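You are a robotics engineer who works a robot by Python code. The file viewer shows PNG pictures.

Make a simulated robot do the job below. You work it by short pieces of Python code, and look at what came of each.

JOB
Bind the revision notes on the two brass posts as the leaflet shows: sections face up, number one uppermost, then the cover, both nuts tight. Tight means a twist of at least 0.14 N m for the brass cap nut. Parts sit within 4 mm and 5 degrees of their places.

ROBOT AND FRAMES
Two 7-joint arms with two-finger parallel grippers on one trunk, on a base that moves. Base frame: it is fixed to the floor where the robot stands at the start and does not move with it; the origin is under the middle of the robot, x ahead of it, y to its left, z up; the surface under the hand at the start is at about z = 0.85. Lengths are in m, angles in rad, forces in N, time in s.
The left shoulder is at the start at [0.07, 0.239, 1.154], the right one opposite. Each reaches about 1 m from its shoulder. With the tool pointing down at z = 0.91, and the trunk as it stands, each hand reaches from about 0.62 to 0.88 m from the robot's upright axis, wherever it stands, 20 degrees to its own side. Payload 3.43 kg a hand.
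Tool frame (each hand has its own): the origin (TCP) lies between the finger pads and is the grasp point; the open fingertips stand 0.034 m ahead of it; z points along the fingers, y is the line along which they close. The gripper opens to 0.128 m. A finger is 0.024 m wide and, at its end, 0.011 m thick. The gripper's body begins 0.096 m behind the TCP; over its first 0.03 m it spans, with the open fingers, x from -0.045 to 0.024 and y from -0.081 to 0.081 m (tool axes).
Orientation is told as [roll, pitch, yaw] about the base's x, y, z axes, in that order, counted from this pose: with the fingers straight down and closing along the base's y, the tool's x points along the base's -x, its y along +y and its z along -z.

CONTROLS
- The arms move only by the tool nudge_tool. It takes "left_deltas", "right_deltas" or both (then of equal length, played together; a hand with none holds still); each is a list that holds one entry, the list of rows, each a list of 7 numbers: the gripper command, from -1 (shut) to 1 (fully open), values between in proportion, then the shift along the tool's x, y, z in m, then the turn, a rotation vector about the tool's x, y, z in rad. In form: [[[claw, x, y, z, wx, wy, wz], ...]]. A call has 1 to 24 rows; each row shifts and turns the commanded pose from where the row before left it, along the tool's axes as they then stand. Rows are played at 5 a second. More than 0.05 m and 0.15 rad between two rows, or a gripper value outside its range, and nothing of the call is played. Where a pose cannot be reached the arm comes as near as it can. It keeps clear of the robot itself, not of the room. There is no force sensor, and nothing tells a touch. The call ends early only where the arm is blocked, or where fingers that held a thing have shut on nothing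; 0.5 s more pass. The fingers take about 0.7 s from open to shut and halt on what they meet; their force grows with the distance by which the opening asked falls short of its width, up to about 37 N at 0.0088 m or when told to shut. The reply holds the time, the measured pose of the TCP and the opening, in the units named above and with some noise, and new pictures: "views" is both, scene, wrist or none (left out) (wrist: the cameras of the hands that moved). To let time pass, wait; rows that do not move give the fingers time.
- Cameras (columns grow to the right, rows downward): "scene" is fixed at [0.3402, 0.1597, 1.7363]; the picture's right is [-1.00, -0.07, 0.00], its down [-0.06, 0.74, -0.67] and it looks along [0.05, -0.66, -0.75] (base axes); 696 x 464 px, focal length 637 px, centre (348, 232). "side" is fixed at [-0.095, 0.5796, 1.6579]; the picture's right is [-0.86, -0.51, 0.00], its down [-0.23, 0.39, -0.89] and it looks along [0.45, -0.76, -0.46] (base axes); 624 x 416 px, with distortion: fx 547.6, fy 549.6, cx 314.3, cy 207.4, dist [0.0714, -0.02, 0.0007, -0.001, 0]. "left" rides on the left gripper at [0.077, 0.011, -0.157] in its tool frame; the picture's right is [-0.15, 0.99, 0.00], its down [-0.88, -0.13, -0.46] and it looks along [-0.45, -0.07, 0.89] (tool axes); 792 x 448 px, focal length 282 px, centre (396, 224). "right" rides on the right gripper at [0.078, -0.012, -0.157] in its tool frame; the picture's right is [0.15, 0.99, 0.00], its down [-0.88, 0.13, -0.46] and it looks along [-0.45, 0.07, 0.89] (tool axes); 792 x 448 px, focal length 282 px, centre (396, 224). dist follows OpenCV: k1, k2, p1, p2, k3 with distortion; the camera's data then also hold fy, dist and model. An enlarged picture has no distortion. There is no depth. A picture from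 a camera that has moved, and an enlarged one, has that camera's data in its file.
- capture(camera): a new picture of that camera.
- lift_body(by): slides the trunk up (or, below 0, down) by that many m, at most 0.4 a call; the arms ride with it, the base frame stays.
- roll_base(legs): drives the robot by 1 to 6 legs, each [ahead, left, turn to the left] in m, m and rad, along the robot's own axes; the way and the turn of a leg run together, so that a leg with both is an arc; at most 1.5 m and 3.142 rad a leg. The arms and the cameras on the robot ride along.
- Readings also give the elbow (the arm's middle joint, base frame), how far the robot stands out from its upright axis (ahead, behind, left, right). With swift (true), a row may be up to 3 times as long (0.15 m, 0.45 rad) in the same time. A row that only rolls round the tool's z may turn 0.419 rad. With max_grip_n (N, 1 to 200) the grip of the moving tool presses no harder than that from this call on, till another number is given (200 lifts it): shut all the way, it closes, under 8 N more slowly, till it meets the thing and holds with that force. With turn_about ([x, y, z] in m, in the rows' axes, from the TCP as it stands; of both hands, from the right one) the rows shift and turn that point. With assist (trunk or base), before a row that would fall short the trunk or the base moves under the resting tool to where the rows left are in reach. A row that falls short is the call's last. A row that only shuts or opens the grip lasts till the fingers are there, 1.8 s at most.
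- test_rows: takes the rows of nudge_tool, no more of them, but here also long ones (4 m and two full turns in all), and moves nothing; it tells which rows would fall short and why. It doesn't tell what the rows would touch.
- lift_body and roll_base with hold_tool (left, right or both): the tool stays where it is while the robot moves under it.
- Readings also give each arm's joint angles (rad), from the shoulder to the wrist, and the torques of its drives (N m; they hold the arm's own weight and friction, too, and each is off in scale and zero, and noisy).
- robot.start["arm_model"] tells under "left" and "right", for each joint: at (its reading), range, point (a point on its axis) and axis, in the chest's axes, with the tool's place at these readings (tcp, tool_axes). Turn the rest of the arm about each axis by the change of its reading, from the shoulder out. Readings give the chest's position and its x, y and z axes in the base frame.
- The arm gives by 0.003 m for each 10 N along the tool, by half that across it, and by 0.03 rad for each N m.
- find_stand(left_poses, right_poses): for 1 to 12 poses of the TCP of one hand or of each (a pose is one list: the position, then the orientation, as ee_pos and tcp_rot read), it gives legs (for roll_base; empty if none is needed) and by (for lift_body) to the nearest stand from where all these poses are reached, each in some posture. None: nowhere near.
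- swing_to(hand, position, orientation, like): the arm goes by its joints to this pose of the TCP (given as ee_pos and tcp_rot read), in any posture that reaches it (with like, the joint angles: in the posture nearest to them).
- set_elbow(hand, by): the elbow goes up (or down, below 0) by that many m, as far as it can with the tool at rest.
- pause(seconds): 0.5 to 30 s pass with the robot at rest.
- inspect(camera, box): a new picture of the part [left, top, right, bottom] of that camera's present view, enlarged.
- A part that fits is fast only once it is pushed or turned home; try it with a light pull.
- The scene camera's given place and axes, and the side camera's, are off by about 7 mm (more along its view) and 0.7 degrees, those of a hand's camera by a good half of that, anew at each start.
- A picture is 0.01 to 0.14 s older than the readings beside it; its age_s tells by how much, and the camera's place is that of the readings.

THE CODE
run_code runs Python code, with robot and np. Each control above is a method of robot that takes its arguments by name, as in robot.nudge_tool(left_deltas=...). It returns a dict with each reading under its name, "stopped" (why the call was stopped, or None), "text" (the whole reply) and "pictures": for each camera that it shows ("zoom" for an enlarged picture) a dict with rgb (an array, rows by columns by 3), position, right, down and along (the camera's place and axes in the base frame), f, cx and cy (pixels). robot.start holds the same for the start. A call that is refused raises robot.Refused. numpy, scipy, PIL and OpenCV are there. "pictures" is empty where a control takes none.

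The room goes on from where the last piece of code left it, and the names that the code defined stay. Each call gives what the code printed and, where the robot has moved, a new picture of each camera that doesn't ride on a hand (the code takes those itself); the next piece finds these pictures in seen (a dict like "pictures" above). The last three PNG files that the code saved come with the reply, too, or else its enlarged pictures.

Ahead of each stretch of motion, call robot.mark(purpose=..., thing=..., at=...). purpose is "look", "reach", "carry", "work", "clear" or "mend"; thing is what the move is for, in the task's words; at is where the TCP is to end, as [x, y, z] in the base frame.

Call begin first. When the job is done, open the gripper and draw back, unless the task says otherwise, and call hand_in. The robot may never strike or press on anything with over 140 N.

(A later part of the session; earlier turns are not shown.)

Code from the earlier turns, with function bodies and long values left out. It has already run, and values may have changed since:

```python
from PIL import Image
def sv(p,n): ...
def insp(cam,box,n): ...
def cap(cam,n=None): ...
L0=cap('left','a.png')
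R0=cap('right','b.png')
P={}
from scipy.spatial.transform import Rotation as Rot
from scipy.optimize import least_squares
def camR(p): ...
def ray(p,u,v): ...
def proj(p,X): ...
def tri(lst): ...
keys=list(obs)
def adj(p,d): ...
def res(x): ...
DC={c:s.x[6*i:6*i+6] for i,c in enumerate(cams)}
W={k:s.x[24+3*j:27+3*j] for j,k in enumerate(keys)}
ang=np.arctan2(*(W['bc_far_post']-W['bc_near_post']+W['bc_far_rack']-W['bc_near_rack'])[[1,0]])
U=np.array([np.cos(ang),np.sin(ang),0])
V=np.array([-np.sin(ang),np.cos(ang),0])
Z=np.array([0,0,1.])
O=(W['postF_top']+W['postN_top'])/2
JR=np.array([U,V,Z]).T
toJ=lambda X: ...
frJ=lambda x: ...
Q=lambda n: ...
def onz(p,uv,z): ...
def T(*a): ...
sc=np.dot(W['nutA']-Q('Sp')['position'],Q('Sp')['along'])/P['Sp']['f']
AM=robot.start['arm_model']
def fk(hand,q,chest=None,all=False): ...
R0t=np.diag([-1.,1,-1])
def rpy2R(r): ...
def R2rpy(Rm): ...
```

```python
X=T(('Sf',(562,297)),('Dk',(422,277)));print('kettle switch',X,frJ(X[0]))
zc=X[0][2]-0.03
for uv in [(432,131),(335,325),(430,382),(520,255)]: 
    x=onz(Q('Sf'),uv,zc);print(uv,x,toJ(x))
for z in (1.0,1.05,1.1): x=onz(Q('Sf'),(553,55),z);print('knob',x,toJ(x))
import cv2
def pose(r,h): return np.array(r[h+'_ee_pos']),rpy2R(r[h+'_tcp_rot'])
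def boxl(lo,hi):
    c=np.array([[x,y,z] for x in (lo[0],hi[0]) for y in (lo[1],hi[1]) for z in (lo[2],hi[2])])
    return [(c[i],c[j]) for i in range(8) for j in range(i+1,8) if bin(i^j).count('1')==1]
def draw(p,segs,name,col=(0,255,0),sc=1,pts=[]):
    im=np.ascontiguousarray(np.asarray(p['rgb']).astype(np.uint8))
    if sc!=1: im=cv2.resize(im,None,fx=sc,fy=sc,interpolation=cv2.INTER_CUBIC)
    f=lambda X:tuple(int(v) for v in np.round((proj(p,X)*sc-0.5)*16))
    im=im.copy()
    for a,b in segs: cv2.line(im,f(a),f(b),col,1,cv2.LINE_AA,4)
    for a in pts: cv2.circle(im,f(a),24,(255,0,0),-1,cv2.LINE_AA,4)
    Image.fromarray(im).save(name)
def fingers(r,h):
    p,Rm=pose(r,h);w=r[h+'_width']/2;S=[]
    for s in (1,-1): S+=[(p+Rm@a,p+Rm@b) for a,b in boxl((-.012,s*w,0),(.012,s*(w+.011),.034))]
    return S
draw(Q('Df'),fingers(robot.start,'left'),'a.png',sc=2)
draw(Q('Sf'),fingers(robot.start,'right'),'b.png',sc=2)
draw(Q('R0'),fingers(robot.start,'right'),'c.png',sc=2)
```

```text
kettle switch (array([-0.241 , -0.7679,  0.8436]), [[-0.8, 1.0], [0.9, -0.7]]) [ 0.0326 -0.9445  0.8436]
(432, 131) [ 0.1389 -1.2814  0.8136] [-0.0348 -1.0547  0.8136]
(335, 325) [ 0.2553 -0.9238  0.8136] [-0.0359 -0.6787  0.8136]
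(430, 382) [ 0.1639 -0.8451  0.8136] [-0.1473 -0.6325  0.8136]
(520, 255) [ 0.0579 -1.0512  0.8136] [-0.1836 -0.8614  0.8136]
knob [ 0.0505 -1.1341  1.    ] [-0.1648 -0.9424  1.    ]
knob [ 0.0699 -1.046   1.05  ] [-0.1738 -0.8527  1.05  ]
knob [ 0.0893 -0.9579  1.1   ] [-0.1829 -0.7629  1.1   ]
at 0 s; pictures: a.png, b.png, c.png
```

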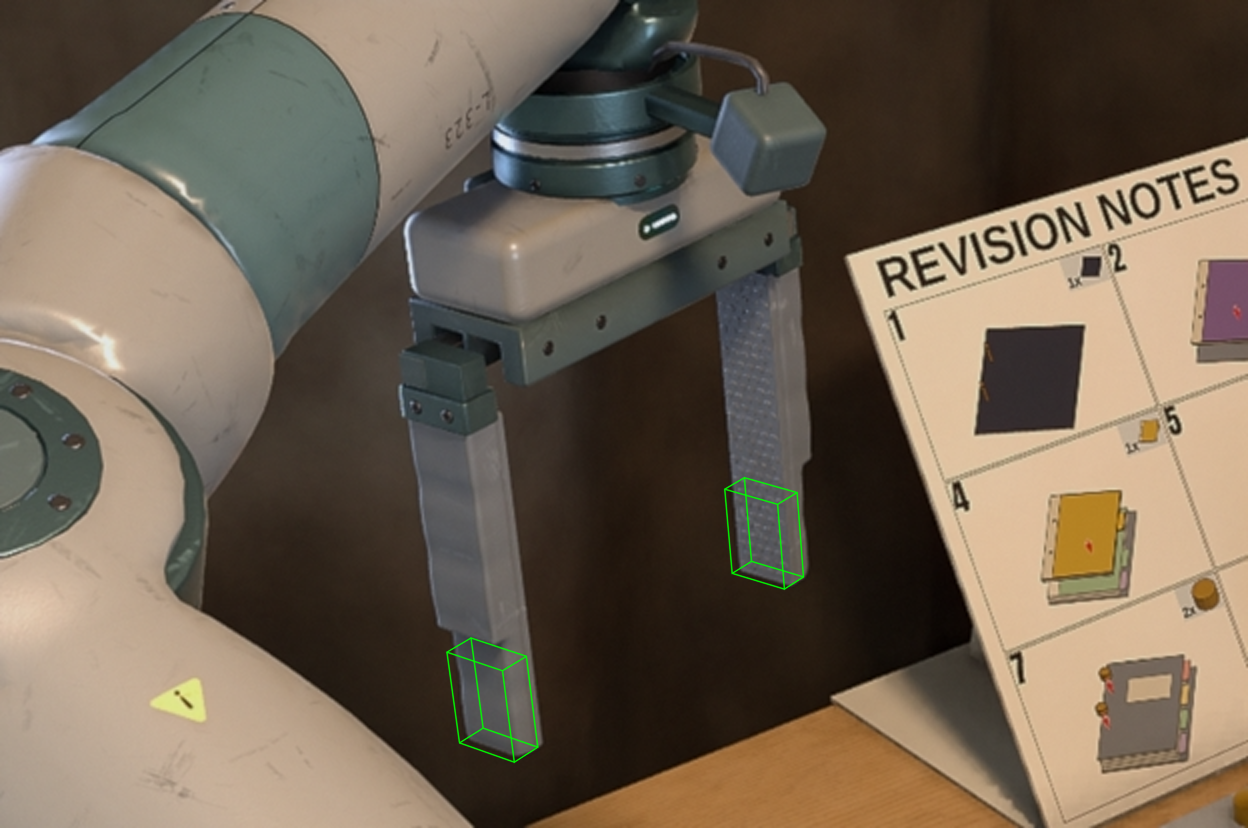

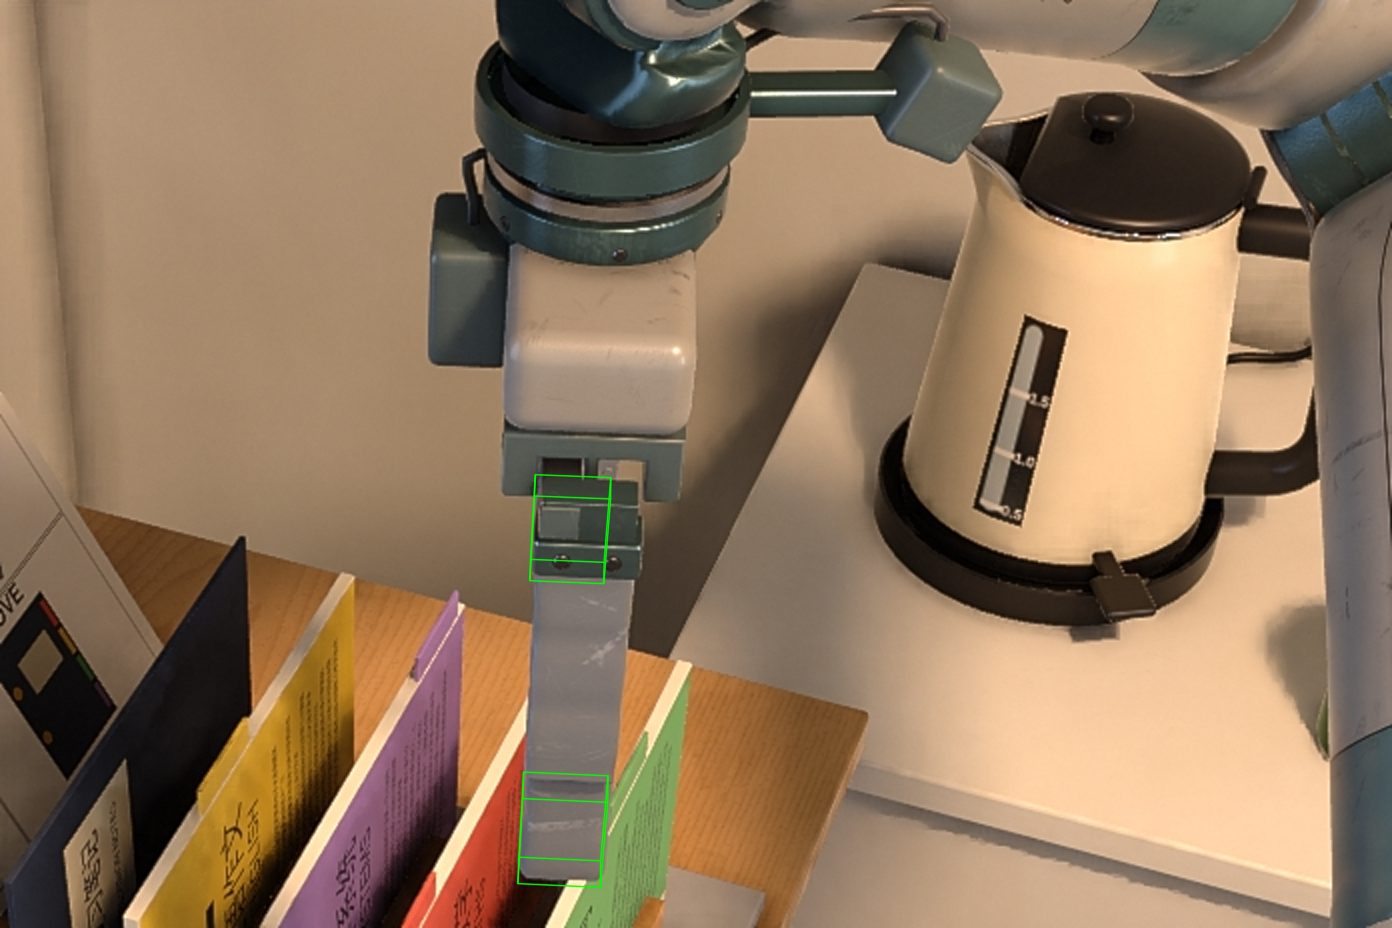

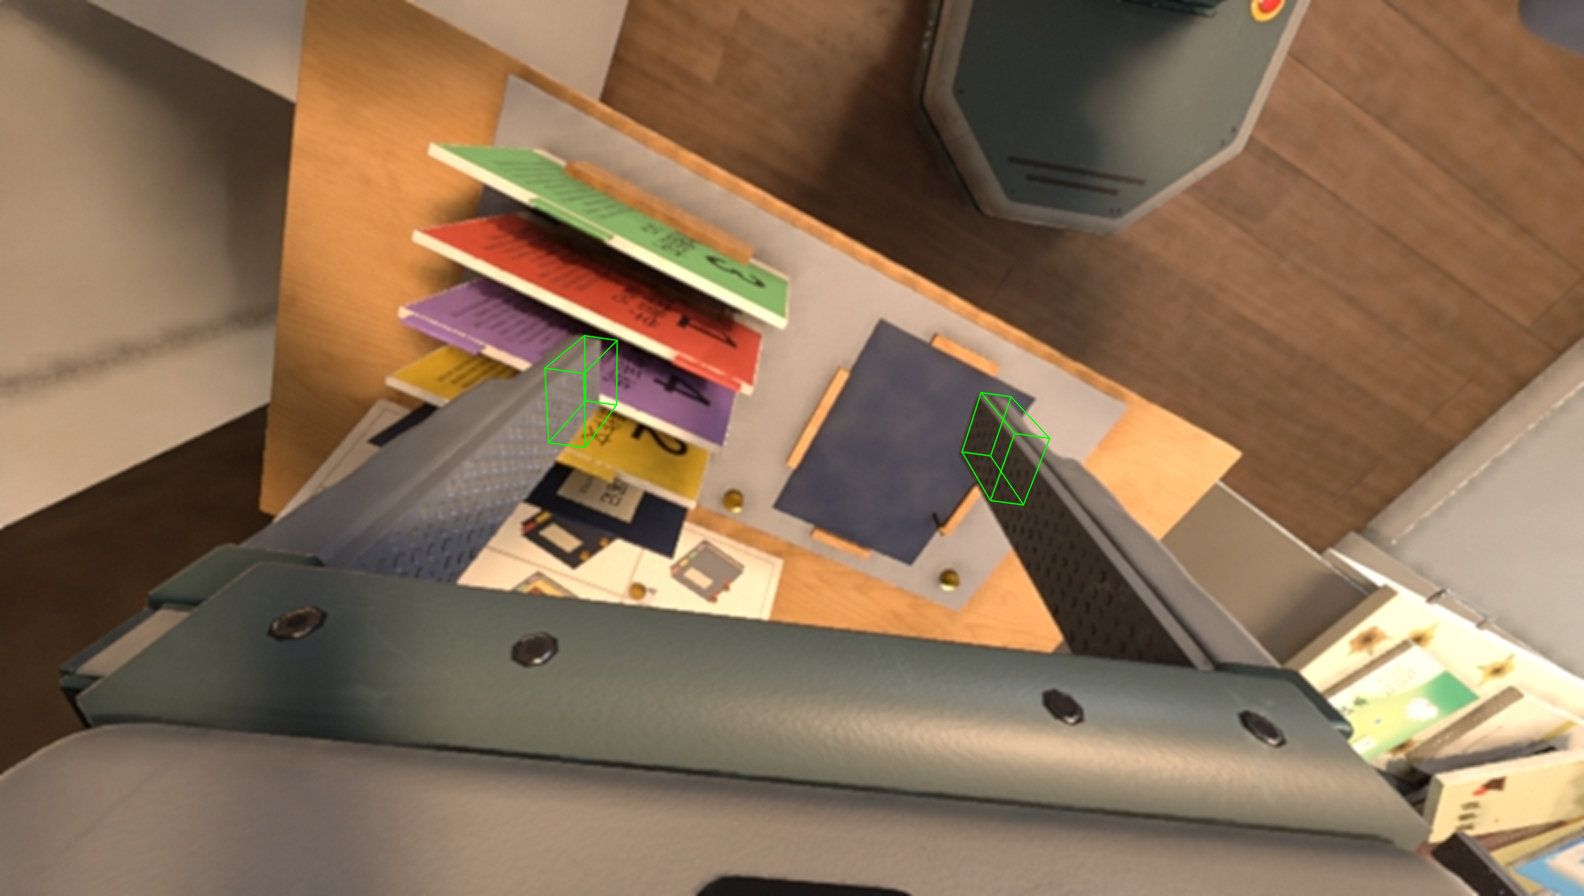

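```python
def Rg(phi,sg):  # tool axes in section frame (a top, b spine, n face)
    z=np.array([np.cos(phi),np.sin(phi),0]);y=np.array([0,0,sg*1.]);return np.array([np.cross(y,z),y,z]).T
Rrack=JR@np.array([[0,1,0],[0,0,-1],[-1,0,0.]]).T
Rjig=JR.copy()
def ik(hand,p,Rm,q0,chest=None,w=0.02,wc=0.0):
    lo,hi=np.array(AM[hand]['range']).T
    def f(q):
        pp,RR=fk(hand,q,chest); return np.concatenate([(pp-p)*10,Rot.from_matrix(RR@Rm.T).as_rotvec()*2,w*(q-q0),wc*((q-(lo+hi)/2)/((hi-lo)/2))**3])
    s=least_squares(f,np.clip(q0,lo+1e-3,hi-1e-3),bounds=(lo,hi)); return s.x,np.linalg.norm(s.fun[:6])
def interp(A,B,n):
    rv=Rot.from_matrix(B[1]@A[1].T).as_rotvec()
    return [(A[0]+(B[0]-A[0])*t,Rot.from_rotvec(rv*t).as_matrix()@A[1]) for t in np.arange(1,n+1)/n]
import time
def trial(phi,sg,dz=0,u=-0.004):
    ch=np.array(robot.start['chest position'])+[0,0,dz]
    G=Rg(phi,sg);g=np.array([-0.108,-0.105,0])
    pr=frJ([u,-0.342,0.874])+Rrack@g
    way=[pose(robot.start,'right'),(pr,Rrack@G),(pr+[0,0,.18],Rrack@G),(frJ([0,0,0.92])+Rjig@g,Rjig@G)]
    q=np.array(robot.start['right_joint angles'])
    print('phi',round(np.degrees(phi)),'sg',sg,'dz',dz)
    for A,B in zip(way,way[1:]):
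        em=0
        for p,Rm in interp(A,B,6): q,e=ik('right',p,Rm,q,ch,wc=0.02);em=max(em,e)
        pts=fk('right',q,ch,all=True)[2]
        print('  ',np.round(q,2),round(em,3),'elbow',toJ(pts[3]).round(2),'wrist',toJ(pts[5]).round(2))
for phi in (20,45):
    for sg in (1,-1): trial(np.radians(phi),sg)
```

```text
phi 20 sg 1 dz 0
   [ 2.97  2.26 -1.85  1.68 -1.03  2.01 -3.  ] 2.56 elbow [-0.35 -0.43  0.91] wrist [-0.16 -0.58  1.14]
   [ 2.97  2.   -1.77  1.53 -0.83  1.99 -3.  ] 2.472 elbow [-0.32 -0.48  1.01] wrist [-0.16 -0.61  1.27]
   [ 2.18  2.57 -2.57  2.51 -1.8   0.15 -2.12] 1.452 elbow [-0.61 -0.41  0.93] wrist [-0.3  -0.27  0.94]
phi 20 sg -1 dz 0
   [ 0.27  1.62 -0.78  0.84 -0.13  1.9  -2.09] 0.0 elbow [-0.27 -0.49  1.16] wrist [-0.   -0.67  1.06]
   [ 0.19  1.84 -0.53  0.86 -0.01  2.01 -1.84] 0.015 elbow [-0.29 -0.48  1.25] wrist [-0.01 -0.67  1.24]
   [ 0.4   1.45 -1.75  2.51  1.66  1.45 -2.63] 0.264 elbow [-0.27 -0.48  1.07] wrist [-0.32 -0.2   0.88]
phi 45 sg 1 dz 0
   [ 2.97  2.1  -2.05  1.91 -1.32  2.01 -3.  ] 2.626 elbow [-0.32 -0.46  0.96] wrist [-0.11 -0.47  1.22]
   [ 2.97  1.9  -1.85  1.71 -1.02  2.01 -3.  ] 2.555 elbow [-0.31 -0.49  1.05] wrist [-0.14 -0.53  1.34]
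   [ 2.27  2.57 -2.57  2.45 -1.14  0.38 -2.75] 1.532 elbow [-0.59 -0.4   0.91] wrist [-0.27 -0.28  0.93]
phi 45 sg -1 dz 0
   [ 0.38  1.82 -0.86  1.16 -0.42  1.55 -2.  ] 0.0 elbow [-0.3  -0.49  1.24] wrist [-0.   -0.62  1.15]
   [ 0.19  2.01 -0.53  1.04 -0.3   1.81 -1.88] 0.0 elbow [-0.31 -0.46  1.32] wrist [-0.   -0.62  1.33]
   [ 0.42  1.69 -1.63  2.45  1.43  1.   -2.2 ] 0.001 elbow [-0.3  -0.5   1.17] wrist [-0.27 -0.27  0.92]
at 0 s; pictures: none, as the robot has not moved
```

```python
rs=[robot.capture(camera='side') for i in range(12)]
print(rs[0].keys()); print(rs[0]['text'])
for k in ('right_ee_pos','right_tcp_rot','left_ee_pos','left_tcp_rot','right_width','right_joint torques','right_joint angles','chest position'):
    if k in rs[0]: a=np.array([r[k] for r in rs]);print(k,a.mean(0),a.std(0))
ps=[robot.capture(camera='right')['pictures']['right'] for i in range(6)]
for p in ps: print(p['position'],p['along'],p['right'])
print('near stop',[toJ(onz(Q('Sj'),uv,0.870)) for uv in [(532,239),(544,243),(494,321),(506,325)]])
print('fore stop',[toJ(onz(Q('Sj'),uv,0.870)) for uv in [(352,100),(349,109),(491,146),(487,156)]])
print('table edge',[toJ(onz(Q('Lj'),uv,0.85)) for uv in [(400,1),(600,41),(786,79)]],[toJ(onz(Q('Rr'),uv,0.85)) for uv in [(400,0),(790,212)]])
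```

```text
dict_keys(['stopped', 'text', 'taken', 'pictures'])
taken
[ 0.2428 -0.4916  1.353 ] [ 0.4494  0.0669 -0.8908] [-0.1457  0.9893  0.0007]
[ 0.2428 -0.4916  1.353 ] [ 0.4494  0.0669 -0.8908] [-0.1457  0.9893  0.0007]
[ 0.2428 -0.4916  1.353 ] [ 0.4494  0.0669 -0.8908] [-0.1457  0.9893  0.0007]
[ 0.2428 -0.4916  1.353 ] [ 0.4494  0.0669 -0.8908] [-0.1457  0.9893  0.0007]
[ 0.2428 -0.4916  1.353 ] [ 0.4494  0.0669 -0.8908] [-0.1457  0.9893  0.0007]
[ 0.2428 -0.4916  1.353 ] [ 0.4494  0.0669 -0.8908] [-0.1457  0.9893  0.0007]
near stop [array([-0.1092, -0.1011,  0.87  ]), array([-0.1179, -0.1013,  0.87  ]), array([-0.1089, -0.0347,  0.87  ]), array([-0.1173, -0.035 ,  0.87  ])]
fore stop [array([ 0.0563, -0.1604,  0.87  ]), array([ 0.0547, -0.1523,  0.87  ]), array([-0.0539, -0.1611,  0.87  ]), array([-0.0546, -0.1521,  0.87  ])]
table edge [array([-0.1497, -0.0257,  0.85  ]), array([-0.1499,  0.1096,  0.85  ]), array([-0.1497,  0.2425,  0.85  ])] [array([-0.1507, -0.4259,  0.85  ]), array([-0.1514, -0.0379,  0.85  ])]
at 0 s; pictures: none, as the robot has not moved
```

```python
from scipy.interpolate import PchipInterpolator
def RJ(ax,a): return Rot.from_rotvec({'u':U,'v':V,'z':Z}[ax]*a).as_matrix()
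def claw(w): return float(np.clip(w/0.128*2-1,-1,1))
def rows_for(P0,path,ws):
    rows=[];p,Rm=P0
    if np.isscalar(ws): ws=[ws]*len(path)
    for (p2,R2),w in zip(path,ws):
        rows.append([claw(w)]+[float(x) for x in Rm.T@(p2-p)]+[float(x) for x in Rot.from_matrix(Rm.T@R2).as_rotvec()]);p,Rm=p2,R2
    return rows
def slerp(A,B,t): return Rot.from_rotvec(Rot.from_matrix(B@A.T).as_rotvec()*t).as_matrix()@A
def ss(t,a=0,b=1): t=np.clip((t-a)/(b-a),0,1); return t*t*(3-2*t)
def line(A,B,n): return [(A[0]+(B[0]-A[0])*ss(t),slerp(A[1],B[1],ss(t))) for t in np.arange(1,n+1)/n]
def grid(lo,hi,d=0.008):
    ax=[np.linspace(l,h,max(2,int(abs(h-l)/d)+1)) for l,h in zip(lo,hi)]
    g=np.stack(np.meshgrid(*ax,indexing='ij'),-1).reshape(-1,3)
    return g[(np.isclose(g,lo)|np.isclose(g,hi)).any(1)]
def gpts(w):
    F=[grid((-.012,s*w/2,-.006),(.012,s*(w/2+.011),.034),.004) for s in(1,-1)]+[grid((-.013,s*w/2,-.096),(.013,s*(w/2+.019),-.006),.005) for s in(1,-1)]
    B=[grid((-.045,-.081,-.157),(.024,.081,-.096)),grid((-.045,-.045,-.21),(.045,.045,-.157),.015),grid((-.06,-.06,-.29),(.06,.06,-.2),.02),grid((.06,-.035,-.195),(.11,.035,-.145),.015)]
    return np.vstack(F),np.vstack(B)
SEC=grid((-.105,-.136,-.003),(.105,.012,.003),.006)
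slot={'g':-0.0997,'r':-0.0515,'p':-0.0035,'y':0.0445,'c':0.0935}
inrack=set(slot); ZS=0.865
def env(skip=None):
    E={'table':((-.15,-.635,.80),(.36,.245,.85)),'board':((-.14,-.48,.85),(.14,.1,.862)),'stack':((-.1075,-.151 if ZS<0.866 else -.138,.86),(.1075,.0145,ZS)),'nstop':((-.118,-.102,.86),(-.108,-.034,.87)),'fstop':((-.055,-.161,.86),(.056,-.152,.87)),
       'kettle':((-.34,-.96,.8),(-.07,-.76,1.08)),'nutB':((.105,-.202,.86),(.127,-.18,.874)),'walls':((-.112,-.415,.86),(.106,-.27,.913)),'postF':((.0375,-.0025,.86),(.0425,.0025,.901)),'postN':((-.0425,-.0025,.86),(-.0375,.0025,.901))}
    for i in range(10): E['leaf%d'%i]=((.17+.015*i,-.54,.85),(.33,-.105,.856+.026*(i+1)))
    for k in inrack:
        if k!=skip: E['sec_'+k]=((slot[k]-.004,-.449,.86),(slot[k]+.004,-.234,1.024))
    return E
def clear(pts,E):
    j=toJ(pts);b=(9,None)
    for k,(lo,hi) in E.items():
        d=np.maximum(np.array(lo)-j,j-np.array(hi)); dd=(np.linalg.norm(np.maximum(d,0),axis=1)+np.minimum(d.max(1),0)).min()
        if dd<b[0]: b=(round(float(dd),4),k)
    return b
def check(hand,q,path,ws,chest,held=None,skip=None,every=1,P0=None):
    E=env(skip)
    if np.isscalar(ws): ws=[ws]*len(path)
    for i,((p,Rm),w) in enumerate(zip(path,ws)):
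        q,e=ik(hand,p,Rm,q,chest,wc=0.008); F,B=gpts(w); pts=fk(hand,q,chest,all=True)[2]
        if i%every==0 or i==len(path)-1:
            fa=clear(np.linspace(pts[3],pts[5],12),E)
            print(i,toJ(p).round(3),np.round(q,2),round(e,3),'F',clear(p+F@Rm.T,E),'B',clear(p+B@Rm.T,E),'S',clear(p+(held[0]+SEC@held[1].T)@Rm.T,E) if held else '','arm',fa)
    if P0 is not None:
        r=np.array(rows_for(P0,path,ws));print('max step',np.linalg.norm(r[:,1:4],axis=1).max(),np.linalg.norm(r[:,4:],axis=1).max())
    return q
def tool_from_sec(S,held):  # held: section pose in tool frame
    Rt=S[1]@held[1].T; return (S[0]-Rt@held[0],Rt)
def mkheld(phi,g): G=Rg(phi,-1); return (-G.T@np.array(g),G.T)
held0=mkheld(np.radians(40),(-.105,-.118,0))
def rackpose(k): return (frJ([slot[k],-0.3422,0.874]),Rrack)
def transfer(S0,S1,held,n=24,lift=0.185):
    c=np.array([0,-.062,0]);c0=toJ(S0[0]+S0[1]@c);c1=toJ(S1[0]+S1[1]@c);out=[]
    for t in np.arange(1,n+1)/n:
        z=c0[2]+lift*ss(t,0,.30); z+=(c1[2]-c0[2]-lift)*ss(t,.42,1)
        xy=c0[:2]+(c1[:2]-c0[:2])*ss(t,.2,.95)
        x=np.clip((t-.2)/.76,0,1); a=.15; tr=(x*x/(2*a) if x<a else (x-a/2 if x<1-a else 1-a-(1-x)**2/(2*a)))/(1-a)
        Rs=slerp(S0[1],S1[1],tr); out.append(tool_from_sec((frJ([*xy,z])-Rs@c,Rs),held))
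    return out
ch=np.array(robot.start['chest position'])+[0,0,.08]
Pg=tool_from_sec(rackpose('p'),held0)
q=np.array(robot.start['right_joint angles'])
Ps=pose(robot.start,'right');Ps=(Ps[0]+[0,0,.08],Ps[1])
Ppre=(Pg[0]-Pg[1][:,2]*0.06,Pg[1])
q=check('right',q,line(Ps,Ppre,12)+line(Ppre,Pg,3),0.024,ch,every=2)
tp=transfer(rackpose('p'),(frJ([0,0,.915]),RJ('u',-np.radians(5))@Rjig),held0)
q=check('right',q,tp,0.006,ch,held0,'p',P0=Pg)
```

```text
0 [-0.111 -0.241  1.271] [ 0.34  1.89  0.26  2.09 -0.95  1.91 -2.49] 0.0 F (0.2123, 'sec_g') B (0.3409, 'sec_r') S  arm (0.4113, 'kettle')
2 [-0.096 -0.276  1.237] [ 0.51  1.87 -0.06  1.98 -0.96  1.89 -2.42] 0.0 F (0.1761, 'sec_g') B (0.2942, 'sec_r') S  arm (0.3885, 'kettle')
4 [-0.072 -0.333  1.183] [ 0.59  1.92 -0.46  1.77 -0.88  1.75 -2.39] 0.0 F (0.121, 'sec_g') B (0.2186, 'sec_r') S  arm (0.3659, 'sec_g')
6 [-0.045 -0.397  1.123] [ 0.54  1.89 -0.7   1.46 -0.73  1.69 -2.32] 0.0 F (0.0599, 'sec_r') B (0.1547, 'sec_p') S  arm (0.3023, 'sec_p')
8 [-0.021 -0.453  1.069] [ 0.48  1.78 -0.83  1.14 -0.57  1.71 -2.21] 0.0 F (0.0106, 'sec_r') B (0.1209, 'sec_c') S  arm (0.2275, 'kettle')
10 [-0.006 -0.488  1.035] [ 0.45  1.68 -0.85  0.89 -0.48  1.76 -2.1 ] 0.0 F (0.0071, 'sec_p') B (0.0827, 'kettle') S  arm (0.1587, 'kettle')
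12 [-0.004 -0.481  1.021] [ 0.43  1.68 -0.89  0.92 -0.43  1.7  -2.1 ] 0.0 F (0.008, 'sec_p') B (0.0742, 'kettle') S  arm (0.1501, 'kettle')
14 [-0.003 -0.447  0.992] [ 0.41  1.71 -0.97  1.08 -0.37  1.55 -2.11] 0.0 F (0.008, 'sec_p') B (0.0741, 'sec_r') S  arm (0.161, 'kettle')
0 [-0.004 -0.447  1.002] [ 0.41  1.72 -0.96  1.09 -0.37  1.56 -2.09] 0.0 F (0.022, 'sec_r') B (0.0803, 'sec_r') S (-0.024, 'walls') arm (0.165, 'kettle')
1 [-0.004 -0.447  1.027] [ 0.42  1.75 -0.93  1.1  -0.37  1.58 -2.06] 0.0 F (0.0229, 'sec_y') B (0.0965, 'sec_r') S (-0.0161, 'walls') arm (0.1777, 'kettle')
2 [-0.004 -0.447  1.062] [ 0.43  1.78 -0.88  1.11 -0.37  1.62 -2.01] 0.0 F (0.0307, 'sec_y') B (0.1188, 'sec_y') S (0.0186, 'walls') arm (0.199, 'kettle')
3 [-0.004 -0.447  1.1  ] [ 0.42  1.82 -0.82  1.11 -0.38  1.67 -1.96] 0.0 F (0.0539, 'sec_y') B (0.1441, 'sec_r') S (0.041, 'sec_r') arm (0.2264, 'kettle')
4 [-0.004 -0.447  1.136] [ 0.41  1.85 -0.74  1.1  -0.38  1.72 -1.91] 0.0 F (0.086, 'sec_y') B (0.1715, 'sec_r') S (0.0409, 'sec_r') arm (0.2546, 'kettle')
5 [-0.005 -0.445  1.161] [ 0.39  1.87 -0.7   1.09 -0.35  1.75 -1.86] 0.0 F (0.1106, 'sec_r') B (0.1898, 'sec_y') S (0.0381, 'sec_r') arm (0.2722, 'kettle')
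6 [-0.008 -0.439  1.17 ] [ 0.4   1.88 -0.74  1.11 -0.28  1.74 -1.8 ] 0.0 F (0.1197, 'sec_r') B (0.1895, 'sec_y') S (0.0332, 'sec_r') arm (0.2706, 'kettle')
7 [-0.013 -0.43   1.163] [ 0.43  1.9  -0.84  1.16 -0.18  1.7  -1.74] 0.0 F (0.1146, 'sec_r') B (0.1711, 'sec_y') S (0.0198, 'sec_r') arm (0.2519, 'kettle')
8 [-0.019 -0.416  1.156] [ 0.46  1.93 -0.95  1.24 -0.07  1.64 -1.69] 0.0 F (0.1088, 'sec_r') B (0.1491, 'sec_y') S (0.0083, 'sec_r') arm (0.2352, 'kettle')
9 [-0.025 -0.399  1.149] [ 0.49  1.96 -1.05  1.33  0.03  1.56 -1.65] 0.0 F (0.1017, 'sec_r') B (0.1262, 'sec_y') S (0.0039, 'sec_r') arm (0.2241, 'kettle')
10 [-0.032 -0.379  1.14 ] [ 0.51  1.99 -1.13  1.44  0.12  1.48 -1.61] 0.0 F (0.0917, 'sec_r') B (0.1038, 'sec_y') S (0.0052, 'sec_r') arm (0.2189, 'kettle')
11 [-0.04  -0.355  1.126] [ 0.53  2.01 -1.22  1.56  0.22  1.39 -1.6 ] 0.0 F (0.0774, 'sec_r') B (0.0684, 'sec_r') S (0.0042, 'sec_r') arm (0.2148, 'sec_g')
12 [-0.047 -0.33   1.108] [ 0.54  2.02 -1.3   1.68  0.31  1.29 -1.6 ] 0.0 F (0.0597, 'sec_r') B (0.0284, 'sec_r') S (0.0053, 'sec_r') arm (0.1762, 'sec_g')
13 [-0.055 -0.303  1.088] [ 0.56  2.02 -1.37  1.79  0.4   1.19 -1.62] 0.0 F (0.0395, 'sec_r') B (0.0049, 'sec_r') S (0.0052, 'sec_g') arm (0.1368, 'sec_g')
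14 [-0.063 -0.276  1.066] [ 0.57  2.   -1.45  1.9   0.51  1.1  -1.67] 0.0 F (0.0183, 'sec_r') B (-0.0036, 'sec_g') S (0.0132, 'sec_g') arm (0.103, 'sec_g')
15 [-0.071 -0.248  1.043] [ 0.59  1.97 -1.53  2.    0.63  1.01 -1.74] 0.0 F (0.0016, 'sec_g') B (-0.0039, 'sec_g') S (0.0147, 'sec_r') arm (0.0865, 'sec_g')
16 [-0.078 -0.221  1.02 ] [ 0.6   1.92 -1.62  2.08  0.77  0.95 -1.84] 0.0 F (-0.004, 'sec_g') B (-0.0039, 'sec_g') S (0.0078, 'sec_r') arm (0.0947, 'sec_g')
17 [-0.085 -0.195  0.998] [ 0.61  1.86 -1.69  2.16  0.94  0.92 -1.96] 0.0 F (-0.0038, 'sec_g') B (-0.004, 'sec_g') S (0.0271, 'sec_g') arm (0.1142, 'sec_g')
18 [-0.091 -0.171  0.978] [ 0.6   1.79 -1.75  2.22  1.11  0.93 -2.1 ] 0.0 F (0.0101, 'sec_g') B (-0.0019, 'sec_g') S (0.0463, 'sec_g') arm (0.1347, 'sec_g')
19 [-0.097 -0.149  0.961] [ 0.57  1.71 -1.79  2.28  1.28  0.97 -2.22] 0.0 F (0.035, 'sec_g') B (0.0079, 'sec_g') S (0.0383, 'postN') arm (0.1538, 'sec_g')
20 [-0.102 -0.132  0.947] [ 0.53  1.64 -1.81  2.32  1.41  1.03 -2.3 ] 0.0 F (0.0573, 'sec_g') B (0.0166, 'board') S (0.0276, 'postN') arm (0.1647, 'table')
21 [-0.104 -0.121  0.936] [ 0.5   1.58 -1.81  2.34  1.48  1.07 -2.35] 0.0 F (0.0457, 'nstop') B (0.0159, 'table') S (0.0202, 'postN') arm (0.1654, 'table')
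22 [-0.105 -0.118  0.928] [ 0.48  1.56 -1.8   2.33  1.5   1.09 -2.36] 0.0 F (0.0376, 'nstop') B (0.0139, 'table') S (0.0138, 'postN') arm (0.1637, 'table')
23 [-0.105 -0.118  0.925] [ 0.46  1.55 -1.78  2.33  1.5   1.09 -2.36] 0.0 F (0.0348, 'nstop') B (0.0132, 'table') S (0.0109, 'postF') arm (0.1621, 'table')
max step 0.03826410322359397 0.13188636540358736
at 0 s; pictures: none, as the robot has not moved
```

```python
from scipy.special import comb
Fc=np.vstack([grid((-.013,-.026,-.096),(.013,.026,.034),.02),grid((-.045,-.081,-.157),(.024,.081,-.096),.018),grid((-.045,-.045,-.21),(.045,.045,-.157),.03),grid((-.055,-.055,-.29),(.055,.055,-.2),.035),grid((.06,-.035,-.195),(.11,.035,-.145),.023)])
SECc=grid((-.105,-.148,0),(.105,.012,0.0001),.018);SECc=SECc[SECc[:,2]==0]
def optpath(A,B,dA,dB,n,chest,held=None,skip=None,marg=0.03,bulge=(-.05,0,.16),rmin=0.345):
    # Bezier of degree 7; leaves A along dA, arrives at B against dB
    E=env(skip);names=[k for k in E if k.startswith('sec_') or k in('kettle','walls','table','leaf5','leaf9','postN','postF')]
    lo=np.array([E[k][0] for k in names]);hi=np.array([E[k][1] for k in names])
    pts=Fc if held is None else np.vstack([Fc,held[0]+SECc@held[1].T])
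    t=np.arange(0,n+1)/n;Bm=np.array([comb(7,i)*t**i*(1-t)**(7-i) for i in range(8)]).T
    rv=Rot.from_matrix(B[1]@A[1].T).as_rotvec();sh=np.array(chest)+[.0665,-.2368,0]
    def mk(x):
        x=x.reshape(4,6);C=np.vstack([np.r_[A[0],0,0,0],np.r_[A[0]+dA,0,0,0],x,np.r_[B[0]+dB,rv],np.r_[B[0],rv]]);Y=Bm@C
        return Y,Rot.from_rotvec(Y[:,3:]).as_matrix()@A[1]
    def dist(Y,Rs):
        j=toJ(Y[:,None,:3]+np.einsum('nij,kj->nki',Rs,pts))[:,:,None,:];d=np.maximum(lo-j,j-hi)
        return (np.linalg.norm(np.maximum(d,0),axis=-1)+np.minimum(d.max(-1),0)).min(1)
    x0=np.array([np.r_[A[0]+(B[0]-A[0])*s+JR@np.array(bulge)*b,rv*s] for s,b in((.1,1.2),(.4,1.6),(.7,1.6),(.95,1.2))]).ravel()
    d0=dist(*mk(x0)); need=np.minimum(marg,np.minimum(d0[0]+t[:,None]*.15,d0[-1]+(1-t[:,None])*.1))
    def f(x):
        Y,Rs=mk(x);wr=np.linalg.norm(Y[:,:3]-.236*Rs[:,:,2]-sh,axis=1);S=Y*[1,1,1,.25,.25,.25]
        return np.concatenate([np.diff(S,axis=0).ravel(),2*np.diff(S,2,axis=0).ravel(),6*np.maximum(need-dist(Y,Rs),0).ravel(),4*np.maximum(rmin-wr,0),4*np.maximum(wr-.75,0)])
    s=least_squares(f,x0,max_nfev=40);Y,Rs=mk(s.x)
    return [(Y[i,:3],Rs[i]) for i in range(1,n+1)]
t0=time.time()
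ch=np.array(robot.start['chest position'])+[0,0,.09]
up=lambda Pp,h:(Pp[0]+[0,0,h],Pp[1])
Ph=tool_from_sec((frJ([0,0,.915]),RJ('u',-np.radians(5))@Rjig),held0)
tp=[up(Pg,h) for h in (.008,.03,.062)]+optpath(up(Pg,.062),Ph,Z*.09,Z*.02,21,ch,held0,'p')
print(time.time()-t0)
q0,_=ik('right',*Pg,np.array([0.41,1.71,-0.97,1.08,-0.37,1.55,-2.11]),ch)
q=check('right',q0,tp,0.006,ch,held0,'p',P0=Pg)
```

```text
5.216699123382568
0 [-0.003 -0.447  1.   ] [ 0.41  1.7  -0.97  1.08 -0.37  1.55 -2.11] 0.0 F (0.022, 'sec_r') B (0.0792, 'sec_y') S (-0.0245, 'walls') arm (0.1643, 'kettle')
1 [-0.003 -0.447  1.022] [ 0.42  1.73 -0.95  1.09 -0.37  1.57 -2.08] 0.0 F (0.0224, 'sec_r') B (0.0934, 'sec_r') S (-0.021, 'walls') arm (0.175, 'kettle')
2 [-0.003 -0.447  1.054] [ 0.42  1.77 -0.91  1.11 -0.37  1.6  -2.04] 0.0 F (0.03, 'sec_y') B (0.114, 'sec_r') S (0.011, 'walls') arm (0.194, 'kettle')
3 [-0.004 -0.44   1.08 ] [ 0.43  1.8  -0.89  1.13 -0.33  1.62 -1.98] 0.0 F (0.0391, 'sec_r') B (0.1234, 'sec_r') S (0.0374, 'sec_y') arm (0.2085, 'kettle')
4 [-0.004 -0.425  1.101] [ 0.45  1.83 -0.92  1.18 -0.24  1.6  -1.92] 0.0 F (0.0559, 'sec_y') B (0.1234, 'sec_g') S (0.0307, 'sec_y') arm (0.2165, 'kettle')
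5 [-0.003 -0.407  1.119] [ 0.47  1.86 -0.96  1.24 -0.14  1.57 -1.85] 0.0 F (0.0728, 'sec_y') B (0.1217, 'sec_y') S (0.0256, 'sec_y') arm (0.2224, 'kettle')
6 [-0.002 -0.389  1.136] [ 0.5   1.9  -1.01  1.32 -0.03  1.51 -1.79] 0.0 F (0.0888, 'sec_y') B (0.118, 'sec_y') S (0.0283, 'sec_y') arm (0.2284, 'kettle')
7 [-0.004 -0.372  1.149] [ 0.53  1.94 -1.06  1.41  0.07  1.44 -1.74] 0.0 F (0.1028, 'sec_y') B (0.113, 'sec_y') S (0.0272, 'sec_r') arm (0.2354, 'kettle')
8 [-0.008 -0.354  1.158] [ 0.56  1.98 -1.12  1.51  0.16  1.36 -1.71] 0.0 F (0.1135, 'sec_y') B (0.1071, 'sec_y') S (0.0276, 'sec_r') arm (0.2427, 'sec_r')
9 [-0.016 -0.336  1.162] [ 0.59  2.02 -1.18  1.62  0.25  1.27 -1.68] 0.0 F (0.1204, 'sec_y') B (0.1024, 'sec_y') S (0.0293, 'sec_r') arm (0.2281, 'sec_g')
10 [-0.028 -0.317  1.161] [ 0.62  2.07 -1.25  1.74  0.34  1.19 -1.68] 0.0 F (0.1184, 'sec_r') B (0.0914, 'sec_r') S (0.0288, 'sec_r') arm (0.209, 'sec_g')
11 [-0.044 -0.298  1.154] [ 0.65  2.11 -1.33  1.87  0.42  1.1  -1.68] 0.0 F (0.1084, 'sec_r') B (0.0708, 'sec_r') S (0.0323, 'sec_r') arm (0.1896, 'sec_g')
12 [-0.061 -0.277  1.143] [ 0.68  2.13 -1.41  1.99  0.51  1.02 -1.71] 0.0 F (0.0953, 'sec_r') B (0.0557, 'sec_g') S (0.0505, 'sec_g') arm (0.1741, 'sec_g')
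13 [-0.08  -0.257  1.128] [ 0.71  2.15 -1.5   2.1   0.6   0.94 -1.75] 0.0 F (0.0809, 'sec_r') B (0.031, 'sec_g') S (0.0595, 'sec_g') arm (0.1663, 'sec_g')
14 [-0.097 -0.237  1.11 ] [ 0.74  2.14 -1.6   2.2   0.69  0.88 -1.81] 0.0 F (0.0621, 'sec_g') B (0.0294, 'sec_g') S (0.0643, 'sec_g') arm (0.1669, 'sec_g')
15 [-0.111 -0.218  1.091] [ 0.78  2.12 -1.7   2.28  0.79  0.83 -1.89] 0.0 F (0.0444, 'sec_g') B (0.0283, 'sec_g') S (0.0632, 'sec_g') arm (0.1715, 'sec_g')
16 [-0.121 -0.201  1.072] [ 0.81  2.09 -1.8   2.34  0.89  0.8  -1.99] 0.0 F (0.0374, 'sec_g') B (0.0295, 'sec_g') S (0.0569, 'sec_g') arm (0.1769, 'sec_g')
17 [-0.126 -0.186  1.052] [ 0.84  2.03 -1.89  2.37  1.    0.79 -2.09] 0.0 F (0.0309, 'sec_g') B (0.0427, 'sec_g') S (0.0487, 'sec_g') arm (0.1809, 'sec_g')
18 [-0.126 -0.171  1.031] [ 0.85  1.96 -1.96  2.39  1.12  0.82 -2.18] 0.0 F (0.0381, 'sec_g') B (0.0449, 'sec_g') S (0.0494, 'sec_g') arm (0.1827, 'sec_g')
19 [-0.122 -0.158  1.009] [ 0.84  1.86 -2.02  2.39  1.23  0.87 -2.27] 0.0 F (0.0472, 'sec_g') B (0.037, 'sec_g') S (0.0598, 'sec_g') arm (0.1831, 'sec_g')
20 [-0.117 -0.145  0.986] [ 0.81  1.76 -2.05  2.38  1.33  0.94 -2.32] 0.0 F (0.0551, 'sec_g') B (0.0377, 'sec_g') S (0.0618, 'postN') arm (0.1827, 'sec_g')
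21 [-0.111 -0.133  0.961] [ 0.77  1.66 -2.05  2.35  1.42  1.02 -2.35] 0.0 F (0.0633, 'sec_g') B (0.0355, 'board') S (0.0407, 'postN') arm (0.1817, 'sec_g')
22 [-0.106 -0.122  0.939] [ 0.72  1.57 -2.04  2.32  1.47  1.08 -2.36] 0.0 F (0.0495, 'nstop') B (0.0203, 'table') S (0.0227, 'postN') arm (0.1698, 'table')
23 [-0.105 -0.118  0.925] [ 0.68  1.53 -2.02  2.3   1.5   1.12 -2.35] 0.0 F (0.0348, 'nstop') B (0.0132, 'table') S (0.0109, 'postF') arm (0.1621, 'table')
max step 0.03200000000000003 0.12399401286034559
at 0 s; pictures: none, as the robot has not moved
```

```python
LAST={'r':robot.start}
def show(r):
    LAST['r']=r; print(r['text'])
robot.mark(purpose='reach',thing='section 4 (purple)',at=[float(x) for x in Pg[0]])
r=robot.lift_body(by=0.09,hold_tool='both');show(r)
Ps=pose(r,'right');ch=np.array(r['chest position'])
Ppre=(Pg[0]-Pg[1][:,2]*0.065,Pg[1])
path=[(p+Z*0.03*np.sin(np.pi*ss((i+1)/20)),Rm) for i,(p,Rm) in enumerate(line(Ps,Ppre,20))]
def trap(x,a=.2): x=np.clip(x,0,1); return (x*x/(2*a) if x<a else (x-a/2 if x<1-a else 1-a-(1-x)**2/(2*a)))/(1-a)
path=[(p,slerp(Ps[1],Ppre[1],trap((i+1)/20))) for i,(p,_) in enumerate(path)]
ws=[0.128+(0.026-0.128)*ss((i+1)/20,0.1,.8) for i in range(20)]
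check('right',np.array(r['right_joint angles']),path,ws,ch,every=3,P0=Ps)
rows=rows_for(Ps,path,ws)
print(robot.test_rows(right_deltas=[rows])['text'])
```

```text
time_s: 2.5
left_ee_pos: [0.5559, -0.1017, 1.1777]
left_tcp_rot: [0.001, 0.002, 0.002]
left_width: 0.1283
left_joint angles: [1.876, 0.052, -1.518, 1.471, -1.274, 1.665, -1.698]
left_joint torques: [19.96, 3.38, 13.87, -1.74, -0.42, 0.01, -0.5]
left_elbow: [0.4788, 0.2267, 1.3734]
right_ee_pos: [0.3199, -0.4792, 1.1946]
right_tcp_rot: [0.003, 0.004, 0.001]
right_width: 0.1281
right_joint angles: [0.611, 1.614, 0.014, 2.267, -1.11, 2.011, -2.354]
right_joint torques: [5.76, 18.7, 6.98, -1.33, -0.06, -0.18, 0.01]
right_elbow: [0.084, -0.6674, 1.2791]
trunk travel left (down, up): [-0.724, 0.216]
robot x, y, heading: [0.0011, 0.0011, 0.001]
stands out: [0.602, 0.299, 0.305, 0.746]
chest position: [0.0045, -0.0027, 1.2429]
chest axes: [[1.0, 0.0, -0.003], [0.0, 1.0, 0.0022], [0.003, -0.0022, 1.0]]
0 [-0.113 -0.238  1.194] [ 0.65  1.69 -0.1   2.25 -1.11  1.92 -2.41] 0.0 F (0.1355, 'sec_g') B (0.265, 'sec_r') S  arm (0.3391, 'sec_g')
3 [-0.102 -0.263  1.188] [ 0.65  1.85 -0.31  2.13 -1.05  1.76 -2.44] 0.0 F (0.1222, 'sec_g') B (0.2471, 'sec_r') S  arm (0.3763, 'sec_g')
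6 [-0.082 -0.31   1.173] [ 0.62  1.93 -0.5   1.9  -0.94  1.68 -2.42] 0.0 F (0.1018, 'sec_g') B (0.2134, 'sec_r') S  arm (0.366, 'sec_g')
9 [-0.058 -0.367  1.144] [ 0.57  1.92 -0.65  1.63 -0.82  1.67 -2.39] 0.0 F (0.0766, 'sec_g') B (0.1732, 'sec_r') S  arm (0.3287, 'sec_p')
12 [-0.034 -0.424  1.102] [ 0.51  1.84 -0.76  1.33 -0.69  1.69 -2.33] 0.0 F (0.0389, 'sec_r') B (0.1409, 'sec_y') S  arm (0.2881, 'sec_p')
15 [-0.015 -0.47   1.06 ] [ 0.45  1.73 -0.82  1.03 -0.56  1.74 -2.22] 0.0 F (0.0054, 'sec_p') B (0.1227, 'kettle') S  arm (0.206, 'kettle')
18 [-0.004 -0.495  1.036] [ 0.42  1.65 -0.83  0.84 -0.49  1.78 -2.11] 0.0 F (0.0145, 'sec_p') B (0.0774, 'kettle') S  arm (0.153, 'kettle')
19 [-0.004 -0.497  1.034] [ 0.41  1.64 -0.83  0.82 -0.49  1.78 -2.1 ] 0.0 F (0.0168, 'sec_p') B (0.0744, 'kettle') S  arm (0.1494, 'kettle')
max step 0.025096211545575977 0.12621856284268346
every row is in reach
at 3 s; pictures: scene, side
```

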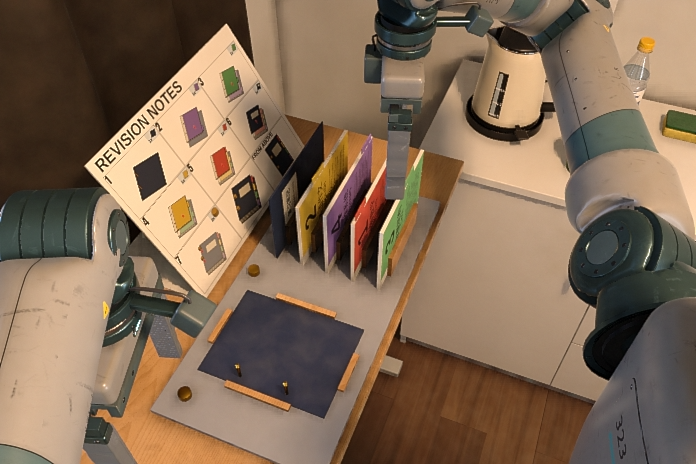

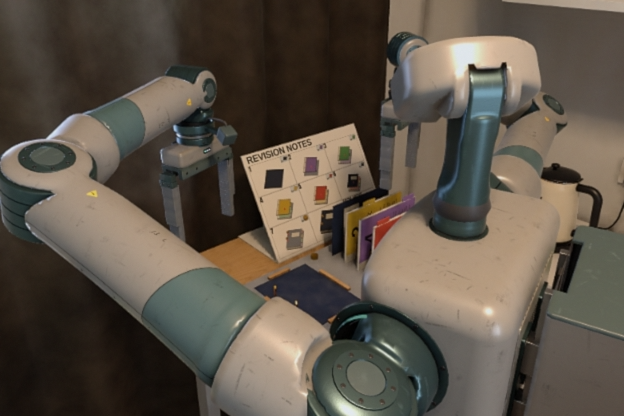

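```python
n=20;path=[]
for i in range(n):
    t=(i+1)/n;p=Ps[0].copy();p[:2]+=(Ppre[0]-Ps[0])[:2]*ss(t,0,.92);p[2]+=(Ppre[0]-Ps[0])[2]*ss(t,.35,1)
    path.append((p,slerp(Ps[1],Ppre[1],trap(t))))
check('right',np.array(r['right_joint angles']),path[12:],ws[12:],ch)
def play(hand,P0,path,ws,**kw):
    rows=rows_for(P0,path,ws);r=robot.nudge_tool(**{hand+'_deltas':[rows]},**kw);LAST['r']=r
    p,Rm=pose(r,hand)
    print('t',r['time_s'],'stopped',r['stopped'],'| pos J',toJ(p),'err mm',((p-path[-1][0])@JR*1000).round(1),'rot err',(Rot.from_matrix(Rm@path[-1][1].T).as_rotvec()@JR).round(3),'w',r[hand+'_width'])
    print('  q',r[hand+'_joint angles'],'tau',r[hand+'_joint torques'],'chest',r['chest position'])
    CMD[hand]=path[-1]
    return r
CMD={}
r=play('right',Ps,path,ws)
P['R1']=cap('right','a.png');P['R1z']=insp('right',[300,110,500,260],'b.png');P['S1']=insp('scene',[310,80,440,180],'c.png')
```

```text
0 [-0.026 -0.443  1.123] [ 0.55  1.79 -0.68  1.22 -0.77  1.82 -2.31] 0.0 F (0.0598, 'sec_r') B (0.1669, 'sec_y') S  arm (0.3049, 'kettle')
1 [-0.019 -0.459  1.105] [ 0.52  1.75 -0.7   1.11 -0.73  1.83 -2.28] 0.0 F (0.0441, 'sec_r') B (0.1536, 'sec_c') S  arm (0.2708, 'kettle')
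2 [-0.013 -0.474  1.087] [ 0.49  1.71 -0.71  1.01 -0.7   1.83 -2.24] 0.0 F (0.0322, 'sec_p') B (0.1464, 'sec_c') S  arm (0.238, 'kettle')
3 [-0.009 -0.485  1.07 ] [ 0.47  1.68 -0.73  0.92 -0.65  1.84 -2.2 ] 0.0 F (0.0229, 'sec_p') B (0.1203, 'kettle') S  arm (0.2073, 'kettle')
4 [-0.005 -0.493  1.056] [ 0.45  1.65 -0.75  0.86 -0.6   1.83 -2.15] 0.0 F (0.0195, 'sec_p') B (0.0993, 'kettle') S  arm (0.1817, 'kettle')
5 [-0.004 -0.497  1.044] [ 0.43  1.64 -0.78  0.82 -0.55  1.81 -2.12] 0.0 F (0.0168, 'sec_p') B (0.0842, 'kettle') S  arm (0.1635, 'kettle')
6 [-0.004 -0.497  1.036] [ 0.41  1.64 -0.81  0.82 -0.5   1.79 -2.11] 0.0 F (0.0165, 'sec_p') B (0.0767, 'kettle') S  arm (0.1529, 'kettle')
7 [-0.004 -0.497  1.034] [ 0.41  1.64 -0.82  0.82 -0.48  1.78 -2.11] 0.0 F (0.0168, 'sec_p') B (0.0744, 'kettle') S  arm (0.1494, 'kettle')
t 7.1 stopped None | pos J [-0.0019 -0.4974  1.0352] err mm [ 1.6 -0.4  1.4] rot err [ 0.    -0.003 -0.001] w 0.0271
  q [0.468, 1.66, -0.887, 0.846, -0.473, 1.768, -2.105] tau [3.73, 29.78, 6.47, -0.56, 0.75, 0.24, 0.1] chest [0.0036, -0.0034, 1.2462]
at 7 s; pictures: scene, side, a.png, b.png, c.png
```

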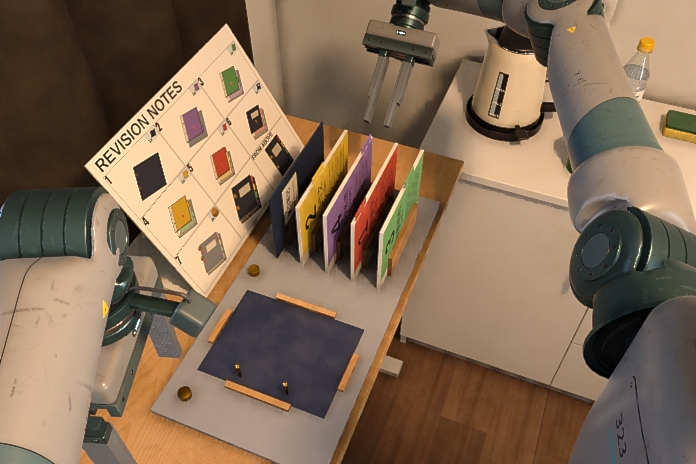

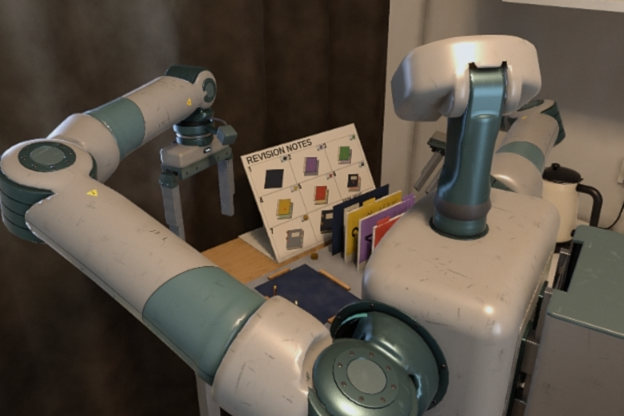

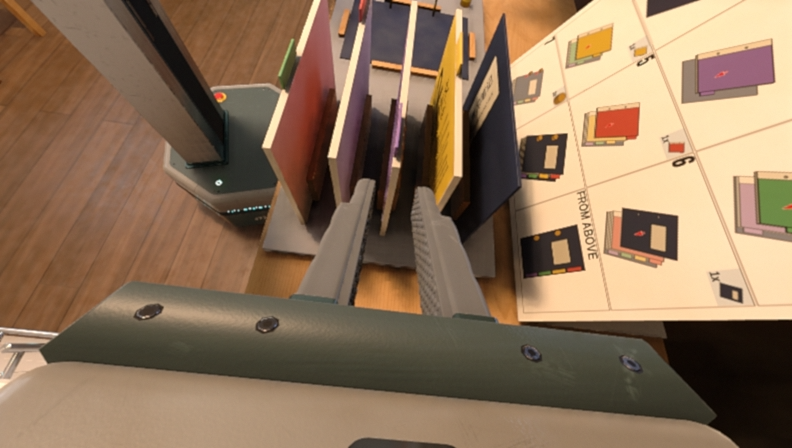

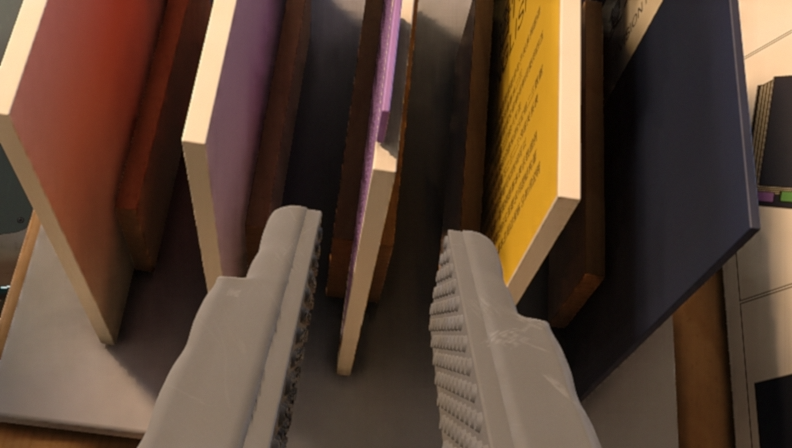

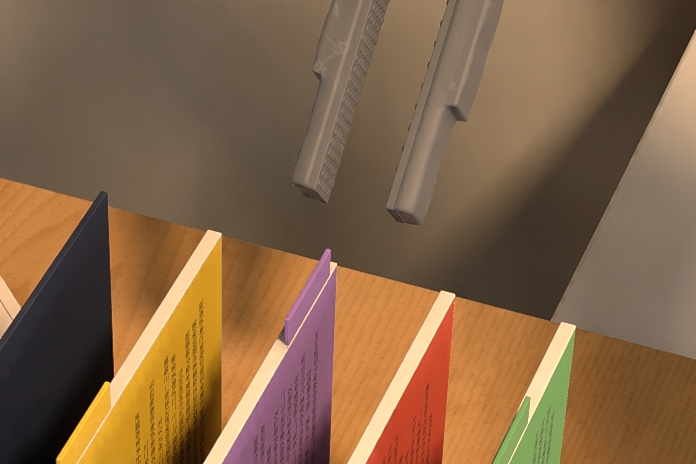

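```python
P['R1a']=insp('right',[330,0,490,90],'a.png');P['R1b']=insp('right',[250,120,410,240],'b.png');P['R1c']=insp('right',[380,140,540,250],'c.png')
r1=r
```

```text
at 7 s; pictures: a.png, b.png, c.png
```

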